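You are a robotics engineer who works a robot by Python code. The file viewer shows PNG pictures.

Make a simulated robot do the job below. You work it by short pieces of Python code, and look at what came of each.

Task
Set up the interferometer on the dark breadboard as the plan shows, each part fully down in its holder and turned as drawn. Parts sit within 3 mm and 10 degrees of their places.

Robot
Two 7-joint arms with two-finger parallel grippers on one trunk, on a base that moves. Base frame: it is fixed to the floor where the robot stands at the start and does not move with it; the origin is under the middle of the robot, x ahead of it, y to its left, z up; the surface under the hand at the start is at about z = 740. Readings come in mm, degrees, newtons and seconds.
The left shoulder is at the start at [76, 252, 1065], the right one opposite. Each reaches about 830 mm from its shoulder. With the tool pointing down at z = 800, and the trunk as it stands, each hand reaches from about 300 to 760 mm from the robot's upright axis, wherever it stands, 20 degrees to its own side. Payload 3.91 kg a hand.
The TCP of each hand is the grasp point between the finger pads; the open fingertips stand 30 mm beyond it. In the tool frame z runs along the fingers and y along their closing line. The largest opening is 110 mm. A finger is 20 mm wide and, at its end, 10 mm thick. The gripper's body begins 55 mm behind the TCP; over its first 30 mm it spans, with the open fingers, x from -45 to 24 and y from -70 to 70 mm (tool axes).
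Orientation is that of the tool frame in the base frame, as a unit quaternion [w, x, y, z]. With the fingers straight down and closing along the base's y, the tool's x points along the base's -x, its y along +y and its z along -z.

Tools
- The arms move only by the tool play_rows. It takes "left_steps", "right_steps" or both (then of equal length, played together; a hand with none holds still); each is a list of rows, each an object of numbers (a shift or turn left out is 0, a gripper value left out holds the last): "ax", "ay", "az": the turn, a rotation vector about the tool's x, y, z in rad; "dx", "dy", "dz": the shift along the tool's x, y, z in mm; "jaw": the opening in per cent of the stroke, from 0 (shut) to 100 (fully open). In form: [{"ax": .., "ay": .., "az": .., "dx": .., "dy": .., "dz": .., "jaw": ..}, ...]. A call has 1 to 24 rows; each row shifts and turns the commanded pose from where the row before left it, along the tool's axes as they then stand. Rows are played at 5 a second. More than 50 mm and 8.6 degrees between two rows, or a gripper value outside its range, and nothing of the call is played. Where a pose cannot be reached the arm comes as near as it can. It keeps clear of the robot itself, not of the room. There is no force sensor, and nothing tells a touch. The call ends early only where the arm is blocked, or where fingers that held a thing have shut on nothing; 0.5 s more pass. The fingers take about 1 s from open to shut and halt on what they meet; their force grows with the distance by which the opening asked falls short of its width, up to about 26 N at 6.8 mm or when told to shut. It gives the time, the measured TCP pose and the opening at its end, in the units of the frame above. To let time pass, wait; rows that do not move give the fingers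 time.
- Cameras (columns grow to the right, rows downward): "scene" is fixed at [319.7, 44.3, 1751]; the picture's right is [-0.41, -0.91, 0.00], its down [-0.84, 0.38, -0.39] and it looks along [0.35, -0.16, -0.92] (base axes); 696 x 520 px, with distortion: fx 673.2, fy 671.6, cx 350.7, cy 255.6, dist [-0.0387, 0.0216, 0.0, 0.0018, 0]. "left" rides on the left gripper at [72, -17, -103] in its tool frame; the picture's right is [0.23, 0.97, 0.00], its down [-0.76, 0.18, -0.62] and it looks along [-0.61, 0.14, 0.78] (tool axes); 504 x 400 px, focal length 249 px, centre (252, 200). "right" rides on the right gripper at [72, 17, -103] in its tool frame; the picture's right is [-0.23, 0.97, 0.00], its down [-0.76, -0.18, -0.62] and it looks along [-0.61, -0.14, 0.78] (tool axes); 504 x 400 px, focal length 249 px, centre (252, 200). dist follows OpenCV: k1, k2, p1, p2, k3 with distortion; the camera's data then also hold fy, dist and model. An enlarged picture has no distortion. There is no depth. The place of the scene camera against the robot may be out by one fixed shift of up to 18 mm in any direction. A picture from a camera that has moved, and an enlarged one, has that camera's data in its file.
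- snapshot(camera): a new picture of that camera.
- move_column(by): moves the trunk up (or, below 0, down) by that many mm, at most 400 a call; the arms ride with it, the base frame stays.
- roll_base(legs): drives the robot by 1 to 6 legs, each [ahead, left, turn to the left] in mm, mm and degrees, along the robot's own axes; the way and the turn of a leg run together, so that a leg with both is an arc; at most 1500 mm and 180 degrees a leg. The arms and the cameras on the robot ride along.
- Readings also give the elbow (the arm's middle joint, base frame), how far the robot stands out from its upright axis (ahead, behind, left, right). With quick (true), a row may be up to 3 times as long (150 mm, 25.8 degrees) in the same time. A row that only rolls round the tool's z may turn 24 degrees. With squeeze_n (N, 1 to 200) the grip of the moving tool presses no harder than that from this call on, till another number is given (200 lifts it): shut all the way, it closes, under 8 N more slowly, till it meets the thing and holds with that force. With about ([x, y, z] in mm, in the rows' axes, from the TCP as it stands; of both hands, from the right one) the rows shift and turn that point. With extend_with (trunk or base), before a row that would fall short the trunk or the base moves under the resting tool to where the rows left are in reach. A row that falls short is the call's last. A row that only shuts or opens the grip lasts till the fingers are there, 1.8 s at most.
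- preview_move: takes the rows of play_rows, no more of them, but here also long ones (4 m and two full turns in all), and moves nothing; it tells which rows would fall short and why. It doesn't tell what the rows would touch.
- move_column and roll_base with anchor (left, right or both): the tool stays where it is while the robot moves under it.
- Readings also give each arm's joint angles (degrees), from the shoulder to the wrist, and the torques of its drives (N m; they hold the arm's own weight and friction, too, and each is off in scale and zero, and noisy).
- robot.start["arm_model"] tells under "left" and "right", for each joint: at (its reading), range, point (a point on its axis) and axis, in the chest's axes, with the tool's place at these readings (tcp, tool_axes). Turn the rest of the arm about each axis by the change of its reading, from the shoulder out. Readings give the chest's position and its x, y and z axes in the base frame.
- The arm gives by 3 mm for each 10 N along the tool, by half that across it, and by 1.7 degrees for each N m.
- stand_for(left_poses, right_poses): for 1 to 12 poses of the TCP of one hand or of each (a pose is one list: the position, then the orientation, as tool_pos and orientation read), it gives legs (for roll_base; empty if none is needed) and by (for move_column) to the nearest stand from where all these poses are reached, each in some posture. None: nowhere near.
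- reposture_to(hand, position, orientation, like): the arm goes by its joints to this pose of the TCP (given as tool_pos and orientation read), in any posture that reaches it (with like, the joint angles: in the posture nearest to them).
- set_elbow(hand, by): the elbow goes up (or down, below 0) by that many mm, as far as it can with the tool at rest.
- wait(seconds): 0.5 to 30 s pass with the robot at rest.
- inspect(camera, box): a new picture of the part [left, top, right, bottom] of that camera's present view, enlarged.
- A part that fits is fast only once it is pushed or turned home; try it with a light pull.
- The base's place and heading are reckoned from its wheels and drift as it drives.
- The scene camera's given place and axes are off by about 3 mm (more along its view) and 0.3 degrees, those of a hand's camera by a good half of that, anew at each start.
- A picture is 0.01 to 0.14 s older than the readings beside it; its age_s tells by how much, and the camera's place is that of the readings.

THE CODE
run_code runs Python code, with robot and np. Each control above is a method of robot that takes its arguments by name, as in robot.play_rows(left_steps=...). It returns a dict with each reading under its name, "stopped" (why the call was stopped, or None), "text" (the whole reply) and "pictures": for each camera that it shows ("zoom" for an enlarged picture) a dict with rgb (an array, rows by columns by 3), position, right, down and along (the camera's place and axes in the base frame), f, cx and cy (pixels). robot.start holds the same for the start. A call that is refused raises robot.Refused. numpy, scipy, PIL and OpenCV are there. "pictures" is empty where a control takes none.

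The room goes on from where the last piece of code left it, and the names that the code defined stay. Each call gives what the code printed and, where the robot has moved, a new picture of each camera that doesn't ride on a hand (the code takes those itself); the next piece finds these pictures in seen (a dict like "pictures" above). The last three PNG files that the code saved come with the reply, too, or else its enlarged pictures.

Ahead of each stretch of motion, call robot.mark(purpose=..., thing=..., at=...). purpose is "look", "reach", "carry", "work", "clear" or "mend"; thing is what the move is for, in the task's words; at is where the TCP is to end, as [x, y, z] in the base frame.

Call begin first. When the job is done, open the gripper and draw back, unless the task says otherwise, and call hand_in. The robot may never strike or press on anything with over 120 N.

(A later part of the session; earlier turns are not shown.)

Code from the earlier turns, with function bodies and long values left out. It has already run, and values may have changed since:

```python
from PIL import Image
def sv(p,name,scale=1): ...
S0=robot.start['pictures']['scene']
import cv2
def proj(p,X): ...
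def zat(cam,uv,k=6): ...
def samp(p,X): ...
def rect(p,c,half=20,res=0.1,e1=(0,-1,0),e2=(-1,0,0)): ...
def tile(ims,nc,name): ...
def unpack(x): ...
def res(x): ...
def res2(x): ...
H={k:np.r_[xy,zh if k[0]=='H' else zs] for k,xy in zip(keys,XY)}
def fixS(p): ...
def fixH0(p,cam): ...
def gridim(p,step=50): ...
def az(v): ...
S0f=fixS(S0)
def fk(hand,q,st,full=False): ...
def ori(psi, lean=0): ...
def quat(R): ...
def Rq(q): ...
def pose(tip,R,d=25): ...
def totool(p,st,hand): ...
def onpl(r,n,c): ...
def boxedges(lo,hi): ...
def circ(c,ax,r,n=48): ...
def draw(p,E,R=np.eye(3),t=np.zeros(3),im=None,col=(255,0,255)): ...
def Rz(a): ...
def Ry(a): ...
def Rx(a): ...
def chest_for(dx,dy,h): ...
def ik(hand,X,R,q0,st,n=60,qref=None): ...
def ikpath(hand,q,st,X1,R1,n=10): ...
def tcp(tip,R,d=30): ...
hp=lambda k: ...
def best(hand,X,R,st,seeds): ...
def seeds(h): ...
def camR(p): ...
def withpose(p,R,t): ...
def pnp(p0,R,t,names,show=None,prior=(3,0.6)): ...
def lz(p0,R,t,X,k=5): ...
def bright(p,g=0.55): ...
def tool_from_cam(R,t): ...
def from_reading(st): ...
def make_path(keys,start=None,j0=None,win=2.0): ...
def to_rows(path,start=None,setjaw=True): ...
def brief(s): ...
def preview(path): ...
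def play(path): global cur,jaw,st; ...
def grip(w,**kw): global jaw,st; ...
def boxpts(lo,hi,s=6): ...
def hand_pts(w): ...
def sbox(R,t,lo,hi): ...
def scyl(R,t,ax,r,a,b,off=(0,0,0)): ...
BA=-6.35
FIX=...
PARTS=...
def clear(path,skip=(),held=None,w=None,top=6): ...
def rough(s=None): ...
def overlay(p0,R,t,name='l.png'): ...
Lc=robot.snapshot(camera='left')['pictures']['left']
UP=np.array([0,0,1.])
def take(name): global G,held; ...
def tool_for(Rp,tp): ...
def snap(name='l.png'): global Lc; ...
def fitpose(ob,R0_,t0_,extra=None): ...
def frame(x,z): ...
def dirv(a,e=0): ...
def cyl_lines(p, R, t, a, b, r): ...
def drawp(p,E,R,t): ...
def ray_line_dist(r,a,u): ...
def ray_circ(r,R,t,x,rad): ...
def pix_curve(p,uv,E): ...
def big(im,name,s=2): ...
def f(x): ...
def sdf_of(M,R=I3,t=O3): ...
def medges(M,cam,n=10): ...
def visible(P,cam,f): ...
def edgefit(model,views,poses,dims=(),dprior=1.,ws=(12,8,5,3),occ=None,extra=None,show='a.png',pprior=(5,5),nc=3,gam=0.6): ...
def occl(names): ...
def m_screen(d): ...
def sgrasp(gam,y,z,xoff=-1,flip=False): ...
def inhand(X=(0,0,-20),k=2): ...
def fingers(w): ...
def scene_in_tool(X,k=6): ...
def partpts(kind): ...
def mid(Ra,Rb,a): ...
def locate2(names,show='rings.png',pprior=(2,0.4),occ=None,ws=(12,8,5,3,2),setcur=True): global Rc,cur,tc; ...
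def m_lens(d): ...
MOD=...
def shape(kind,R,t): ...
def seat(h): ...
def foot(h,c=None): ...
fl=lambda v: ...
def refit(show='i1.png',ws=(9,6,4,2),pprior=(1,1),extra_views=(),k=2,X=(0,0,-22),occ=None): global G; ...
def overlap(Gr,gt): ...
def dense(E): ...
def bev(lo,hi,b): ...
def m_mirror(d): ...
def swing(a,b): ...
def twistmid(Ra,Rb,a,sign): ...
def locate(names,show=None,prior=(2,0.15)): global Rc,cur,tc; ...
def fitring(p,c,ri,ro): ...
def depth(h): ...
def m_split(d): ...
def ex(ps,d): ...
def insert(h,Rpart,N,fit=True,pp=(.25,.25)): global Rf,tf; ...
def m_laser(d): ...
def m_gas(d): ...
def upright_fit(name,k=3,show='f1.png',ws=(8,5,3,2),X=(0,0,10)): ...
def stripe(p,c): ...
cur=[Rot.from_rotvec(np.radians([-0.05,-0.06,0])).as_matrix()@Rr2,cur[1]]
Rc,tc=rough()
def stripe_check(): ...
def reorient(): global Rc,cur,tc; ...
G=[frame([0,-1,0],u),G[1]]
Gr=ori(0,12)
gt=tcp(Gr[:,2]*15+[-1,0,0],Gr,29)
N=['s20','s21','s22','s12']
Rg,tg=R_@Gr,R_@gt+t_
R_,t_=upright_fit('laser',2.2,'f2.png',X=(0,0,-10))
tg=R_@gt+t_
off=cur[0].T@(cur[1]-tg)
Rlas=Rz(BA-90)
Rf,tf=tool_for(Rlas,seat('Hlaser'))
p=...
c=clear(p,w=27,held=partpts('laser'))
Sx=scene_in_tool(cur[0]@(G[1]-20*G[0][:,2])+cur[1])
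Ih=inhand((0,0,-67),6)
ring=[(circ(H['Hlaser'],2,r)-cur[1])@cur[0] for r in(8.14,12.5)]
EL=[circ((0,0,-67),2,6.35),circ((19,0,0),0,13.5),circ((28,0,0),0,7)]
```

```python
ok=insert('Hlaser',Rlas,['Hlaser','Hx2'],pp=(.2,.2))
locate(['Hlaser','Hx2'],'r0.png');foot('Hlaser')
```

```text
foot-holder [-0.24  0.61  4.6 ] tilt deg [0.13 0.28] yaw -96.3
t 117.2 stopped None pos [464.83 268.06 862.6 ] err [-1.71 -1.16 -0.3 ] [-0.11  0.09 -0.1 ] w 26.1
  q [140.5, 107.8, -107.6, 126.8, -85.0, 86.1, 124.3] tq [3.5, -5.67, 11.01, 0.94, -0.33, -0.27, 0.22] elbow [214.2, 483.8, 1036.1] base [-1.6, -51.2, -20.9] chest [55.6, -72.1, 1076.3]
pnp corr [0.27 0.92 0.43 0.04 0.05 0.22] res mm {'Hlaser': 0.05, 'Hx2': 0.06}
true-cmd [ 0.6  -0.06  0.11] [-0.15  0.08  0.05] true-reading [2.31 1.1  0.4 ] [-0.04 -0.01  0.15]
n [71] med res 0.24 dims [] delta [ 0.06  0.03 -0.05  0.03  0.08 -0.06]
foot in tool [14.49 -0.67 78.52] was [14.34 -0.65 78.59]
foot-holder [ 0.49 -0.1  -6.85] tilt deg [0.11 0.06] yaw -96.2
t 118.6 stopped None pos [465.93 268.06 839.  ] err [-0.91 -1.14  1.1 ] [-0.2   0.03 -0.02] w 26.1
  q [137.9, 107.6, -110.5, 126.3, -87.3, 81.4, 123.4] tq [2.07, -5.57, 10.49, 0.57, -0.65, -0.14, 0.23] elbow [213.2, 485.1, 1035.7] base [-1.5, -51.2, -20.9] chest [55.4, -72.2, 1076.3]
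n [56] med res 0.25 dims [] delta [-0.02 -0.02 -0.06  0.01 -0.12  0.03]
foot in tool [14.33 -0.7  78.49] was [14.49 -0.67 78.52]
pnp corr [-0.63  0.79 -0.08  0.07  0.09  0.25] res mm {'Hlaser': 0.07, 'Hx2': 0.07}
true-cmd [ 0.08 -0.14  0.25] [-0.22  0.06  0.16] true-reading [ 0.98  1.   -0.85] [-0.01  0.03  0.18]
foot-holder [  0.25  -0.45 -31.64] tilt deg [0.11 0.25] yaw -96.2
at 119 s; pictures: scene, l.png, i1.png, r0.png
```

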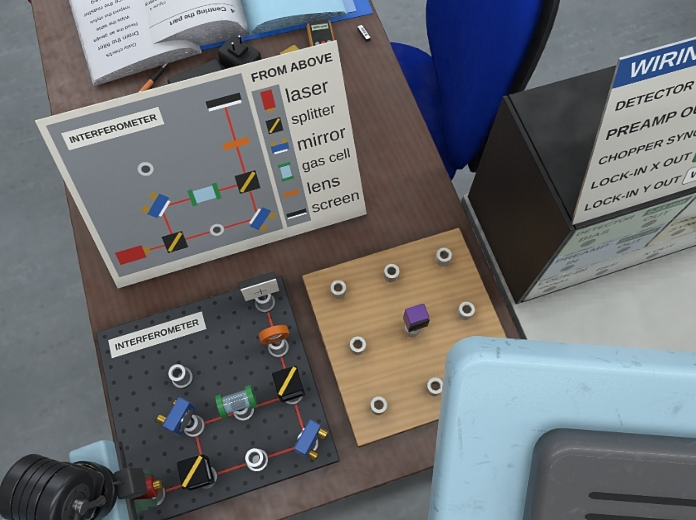

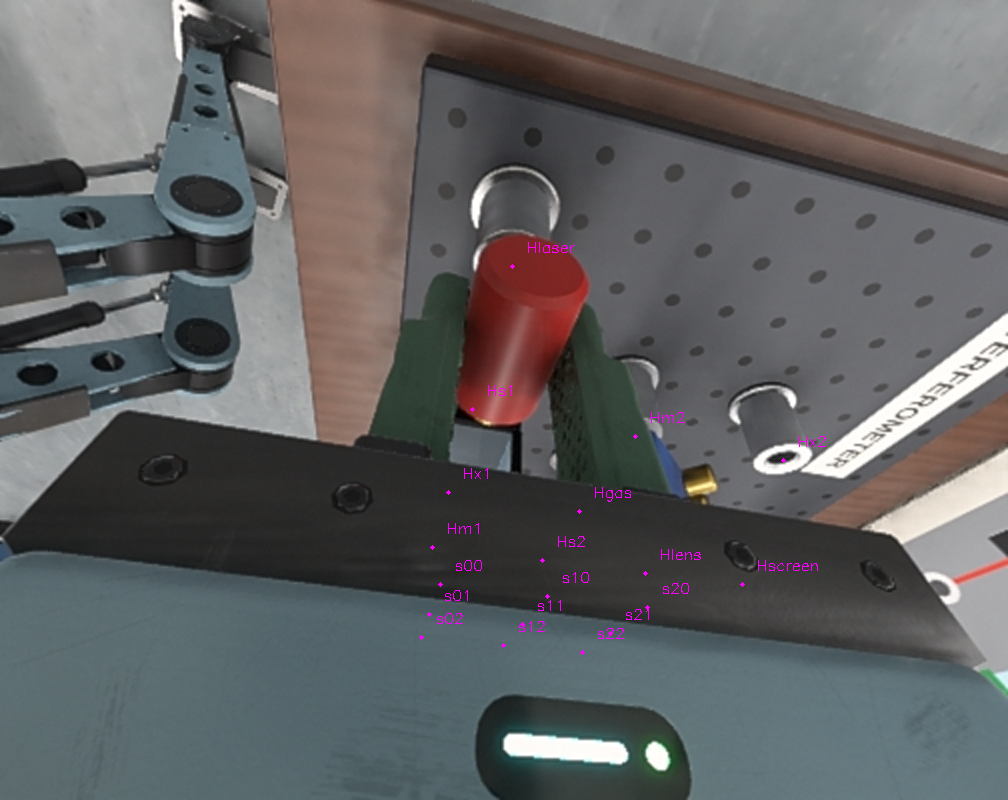

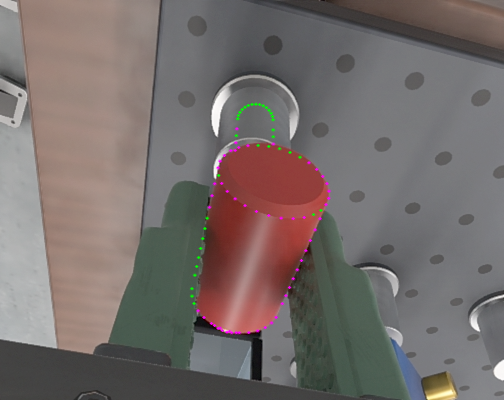

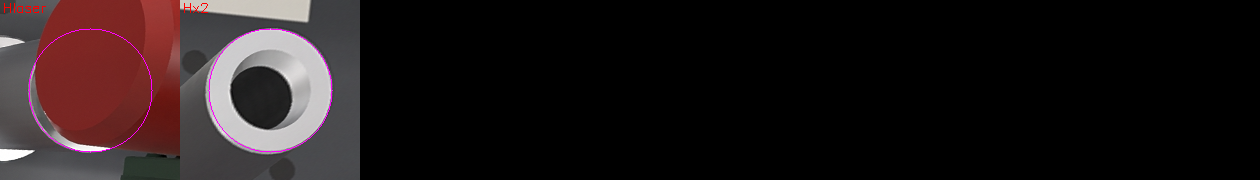

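```python
PARTS['laser']=('laser',Rlas,seat('Hlaser'))
end=np.array([500,375,935.]);p=make_path([(cur[0],cur[1]+UP*55+[0,8,0],70,24),(ori(270+BA,28),end,110,36)],j0=50,win=1.8)
c=clear(p);print(len(p),preview(p),c);assert c[0][1][0]>6
robot.mark(purpose='clear',thing='laser',at=fl(end));grip(50);play(p);snap()
sv(robot.inspect(camera='scene',box=[80,260,360,520])['pictures']['zoom'],'a.png',1.6)
```

```text
8 every row is in reach [(('f-', 'laser'), (12.5, 0)), (('f+', 'laser'), (12.6, 0)), (('f-', 'Hlaser'), (26.0, 0)), (('f+', 'Hlaser'), (26.9, 0)), (('f+', 'sA'), (44.8, 0)), (('f-', 'sA'), (44.8, 0))]
t 119.1 stopped None pos [465.74 269.66 839.1 ] err [-1.17  0.6   0.95] [ 0.51 -0.07 -0.25] w 50.2
  q [137.8, 107.5, -110.4, 126.4, -87.8, 81.5, 123.6] tq [2.95, -5.36, 10.45, 1.41, 0.1, -0.13, 0.27] elbow [215.8, 489.0, 1035.2] base [-1.5, -51.2, -20.9] chest [55.6, -72.0, 1076.3]
t 121.2 stopped None pos [497.97 371.33 936.4 ] err [-2.03 -3.67  1.4 ] [ 0.62 -0.31 -0.51] w 110.0
  q [144.1, 109.1, -97.9, 98.9, -67.3, 100.4, 100.1] tq [2.2, -8.44, 10.96, 1.58, 0.67, -0.02, 0.28] elbow [207.5, 486.2, 1031.3] base [-1.6, -51.2, -20.9] chest [56.3, -72.9, 1077.8]
at 121 s; pictures: scene, l.png, a.png
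```

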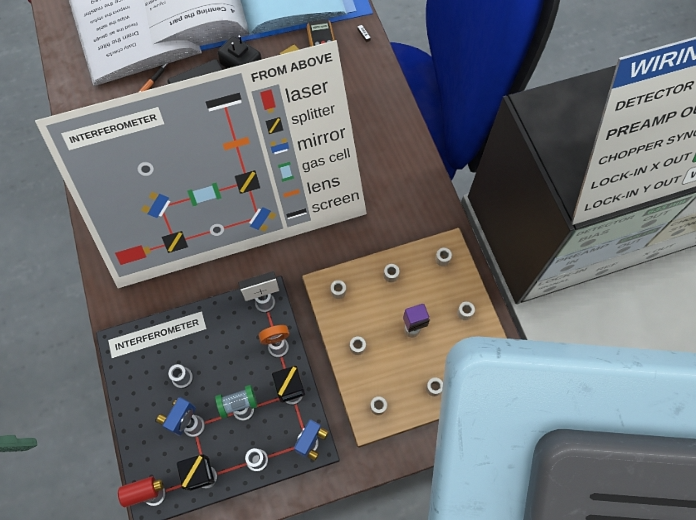

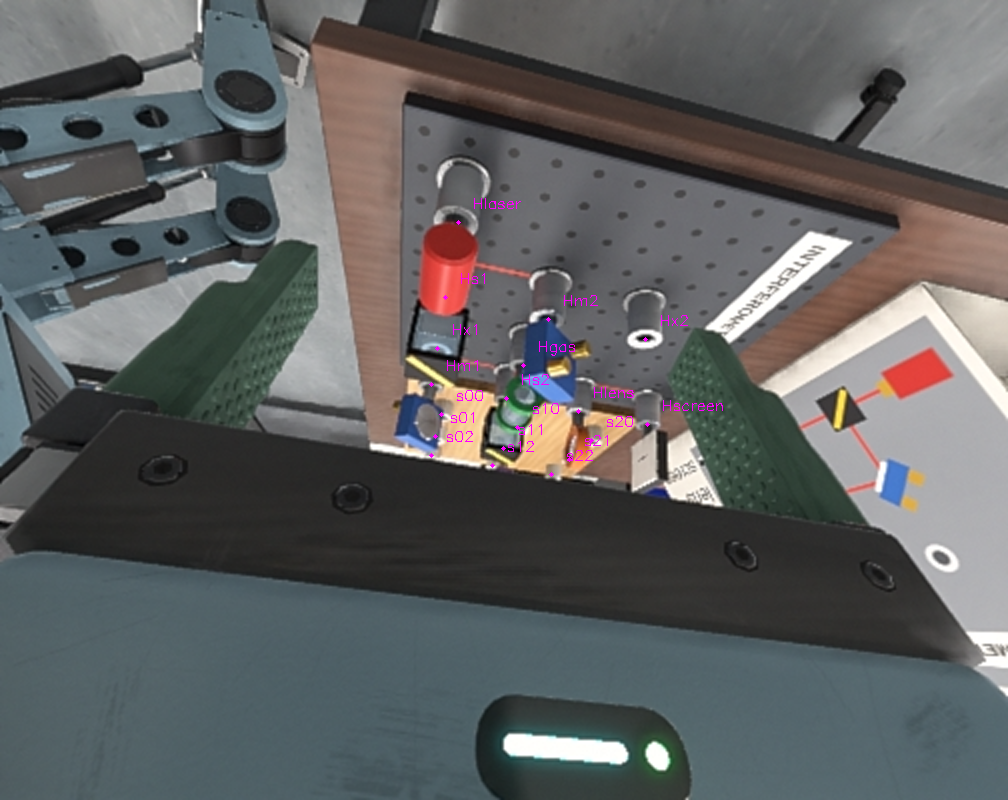

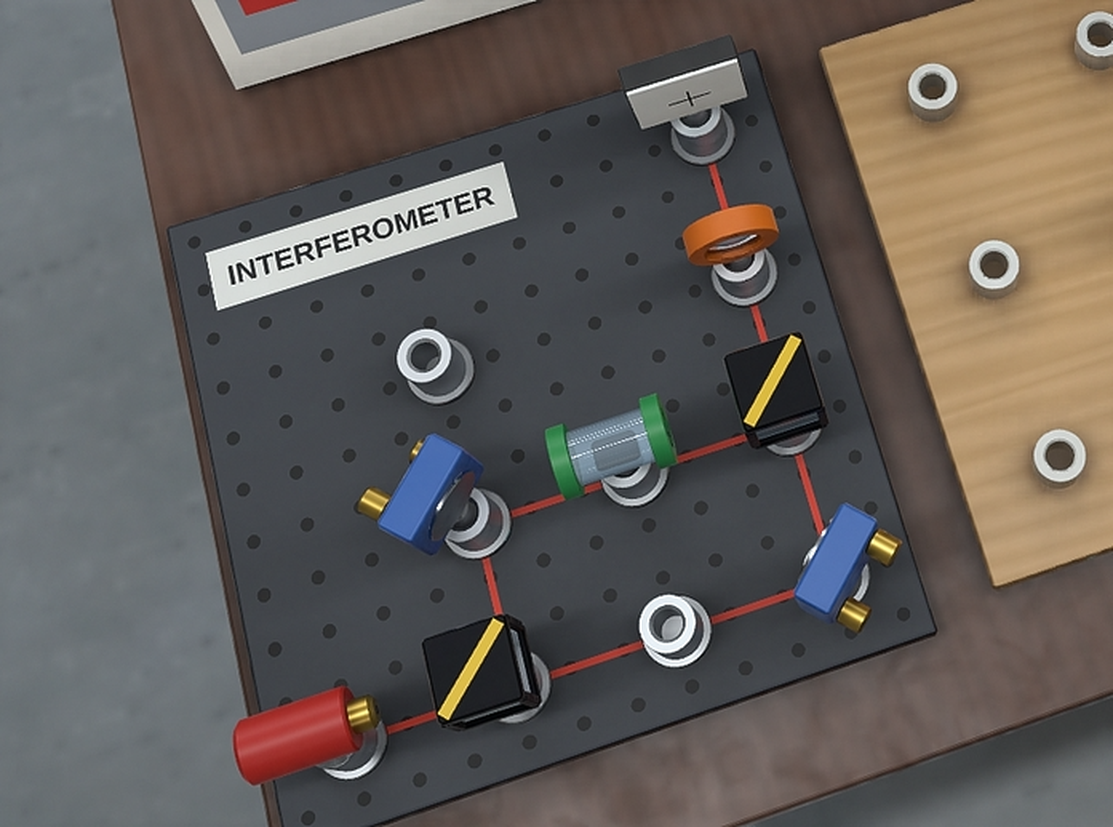

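```python
locate(['Hlaser','Hx2','Hm2'],None)
goal={'screen':('Hscreen',180+BA),'lens':('Hlens',180+BA),'sB':('Hs2',BA),'mA':('Hm1',BA+45),'gas':('Hgas',BA+90),'mB':('Hm2',BA-135),'sA':('Hs1',BA+90),'laser':('Hlaser',BA-90)}
import io,contextlib
ims=[]
for k,(h,yaw) in goal.items():
    kind=PARTS[k][0];L=69 if kind=='screen' else 67;t0_=H[h]+UP*(L-31)
    V=[(fixS(zat('scene',proj(S0f,t0_))),0),(lz(Lc,Rc,tc,t0_-UP*5,5),0)]
    F=[shape(*v) for n,v in PARTS.items() if n!=k]+[FIX[h]]
    with contextlib.redirect_stdout(io.StringIO()):
        (q,),_=edgefit(lambda d:MOD[kind],V,[(Rz(yaw),t0_)],ws=(8,5,3,2),occ=lambda X:np.min([f(X) for f in F],0),extra=lambda ps,d:np.degrees(ps[0][0][:2,2])*3,show='tmp.png')
    print('%7s xy off'%k,(q[1]-H[h])[:2],'depth %.1f'%(H[h][2]-q[1][2]+L),'turn err %.1f'%((az(q[0][:,0])-yaw+180)%360-180),'tilt',np.degrees(q[0][:2,2]))
    T=np.array(Image.open('tmp.png'));ims+=[cv2.resize(T[:,:696],(348,258),interpolation=cv2.INTER_AREA),cv2.resize(T[:400,696:1200],(325,258),interpolation=cv2.INTER_AREA)]
tile(ims,4,'a.png')
Se=robot.snapshot(camera='scene')['pictures']['scene'];Image.fromarray(np.clip(np.abs(Se['rgb'].astype(int)-S0['rgb'])*2,0,255).astype(np.uint8)).save('b.png')
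```

```text
pnp corr [1.13 0.93 0.48 0.08 0.08 0.21] res mm {'Hlaser': 0.05, 'Hx2': 0.09, 'Hm2': 0.05}
true-cmd [ 1.34 -1.3   0.92] [ 0.62 -0.29 -0.37] true-reading [ 3.37  2.37 -0.48] [0.   0.02 0.14]
 screen xy off [-0.24 -0.05] depth 30.9 turn err 0.1 tilt [0.34 0.06]
   lens xy off [-0.3  -0.26] depth 30.9 turn err -0.2 tilt [-0.32 -0.03]
     sB xy off [-0.12 -0.03] depth 30.8 turn err 0.2 tilt [-0.21  0.07]
     mA xy off [-0.93 -0.83] depth 30.8 turn err -1.9 tilt [ 0.31 -0.12]
    gas xy off [-0.57 -0.12] depth 31.1 turn err 0.2 tilt [-0.12  0.04]
     mB xy off [0.83 0.91] depth 31.2 turn err -0.0 tilt [0.17 0.2 ]
     sA xy off [-0.12 -0.09] depth 31.1 turn err -1.2 tilt [-0.03  0.05]
  laser xy off [-0.07  0.01] depth 31.1 turn err -0.3 tilt [0.02 0.14]
at 121 s; pictures: tmp.png, a.png, b.png
```

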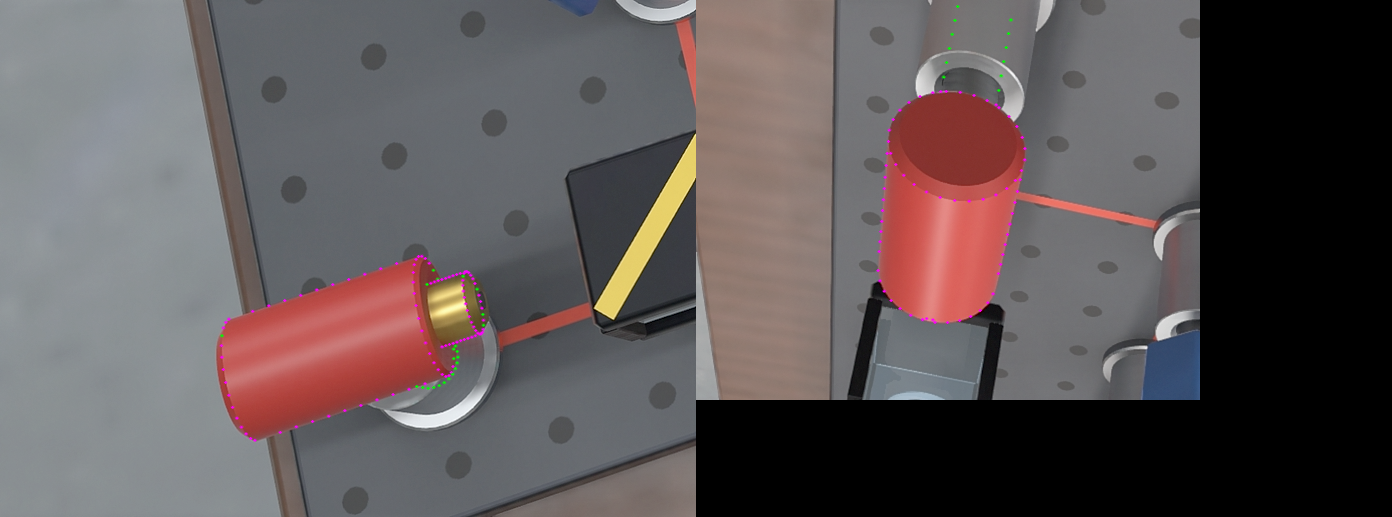

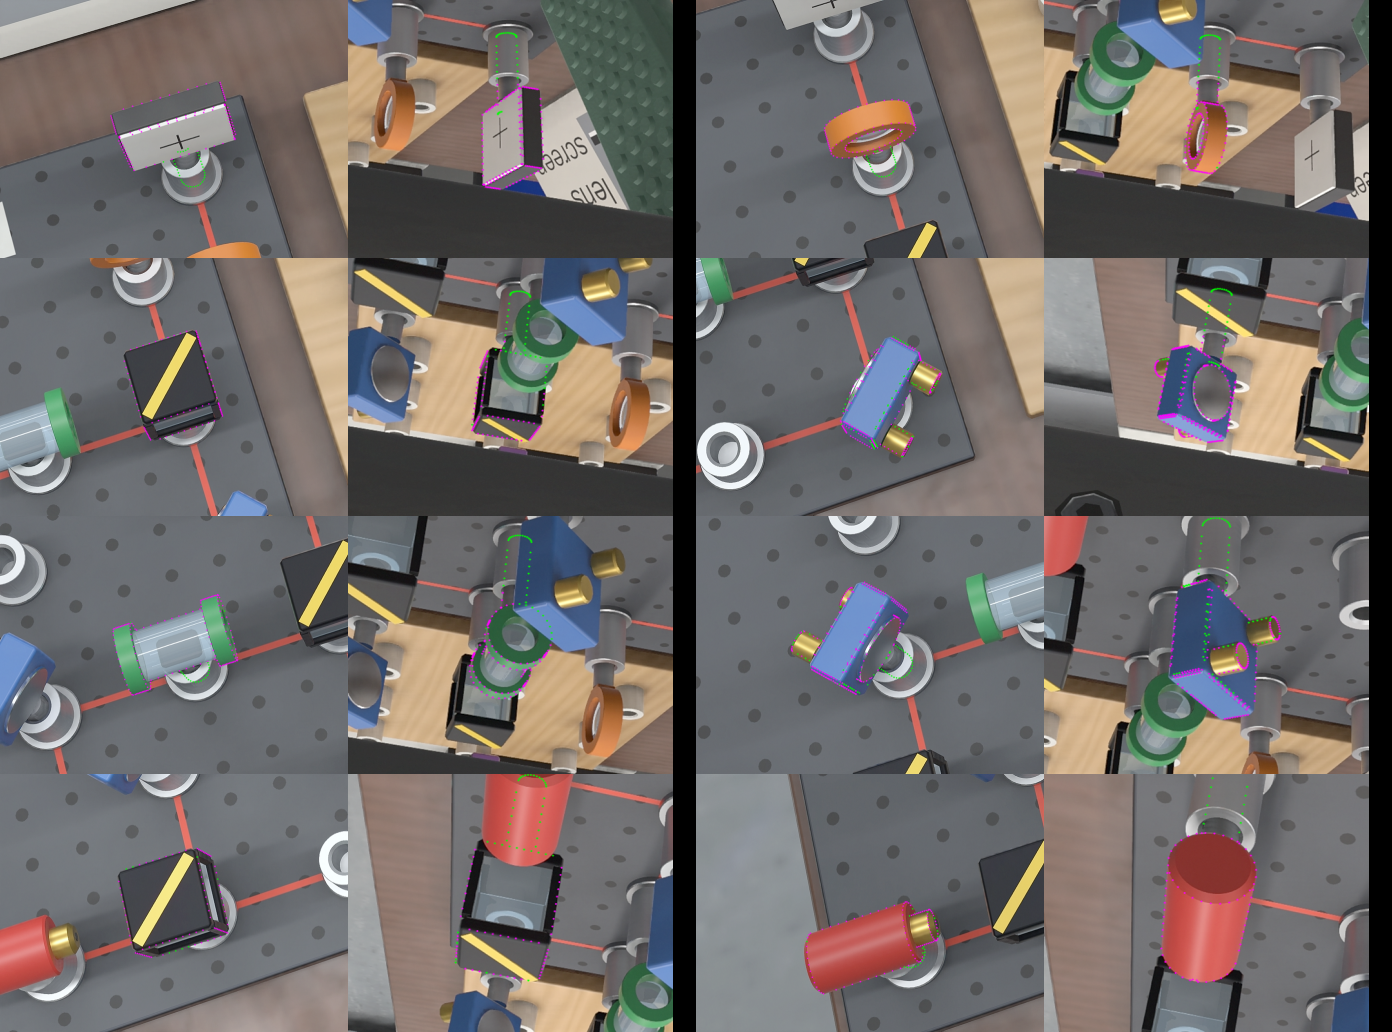

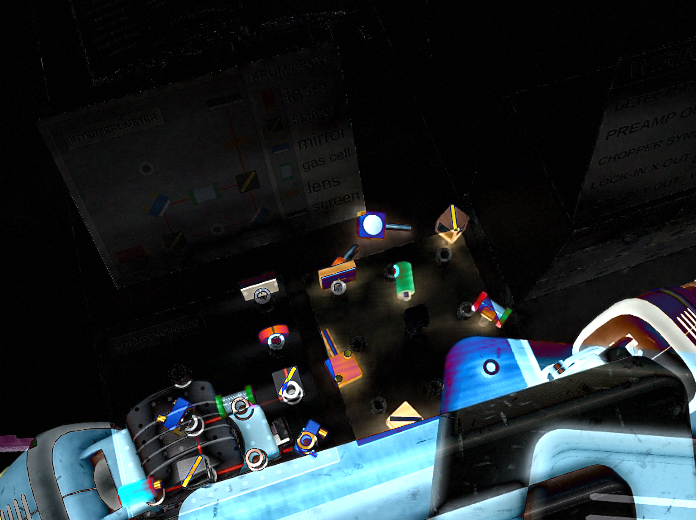

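Request:
hand_in()

```text
Handed in.
```

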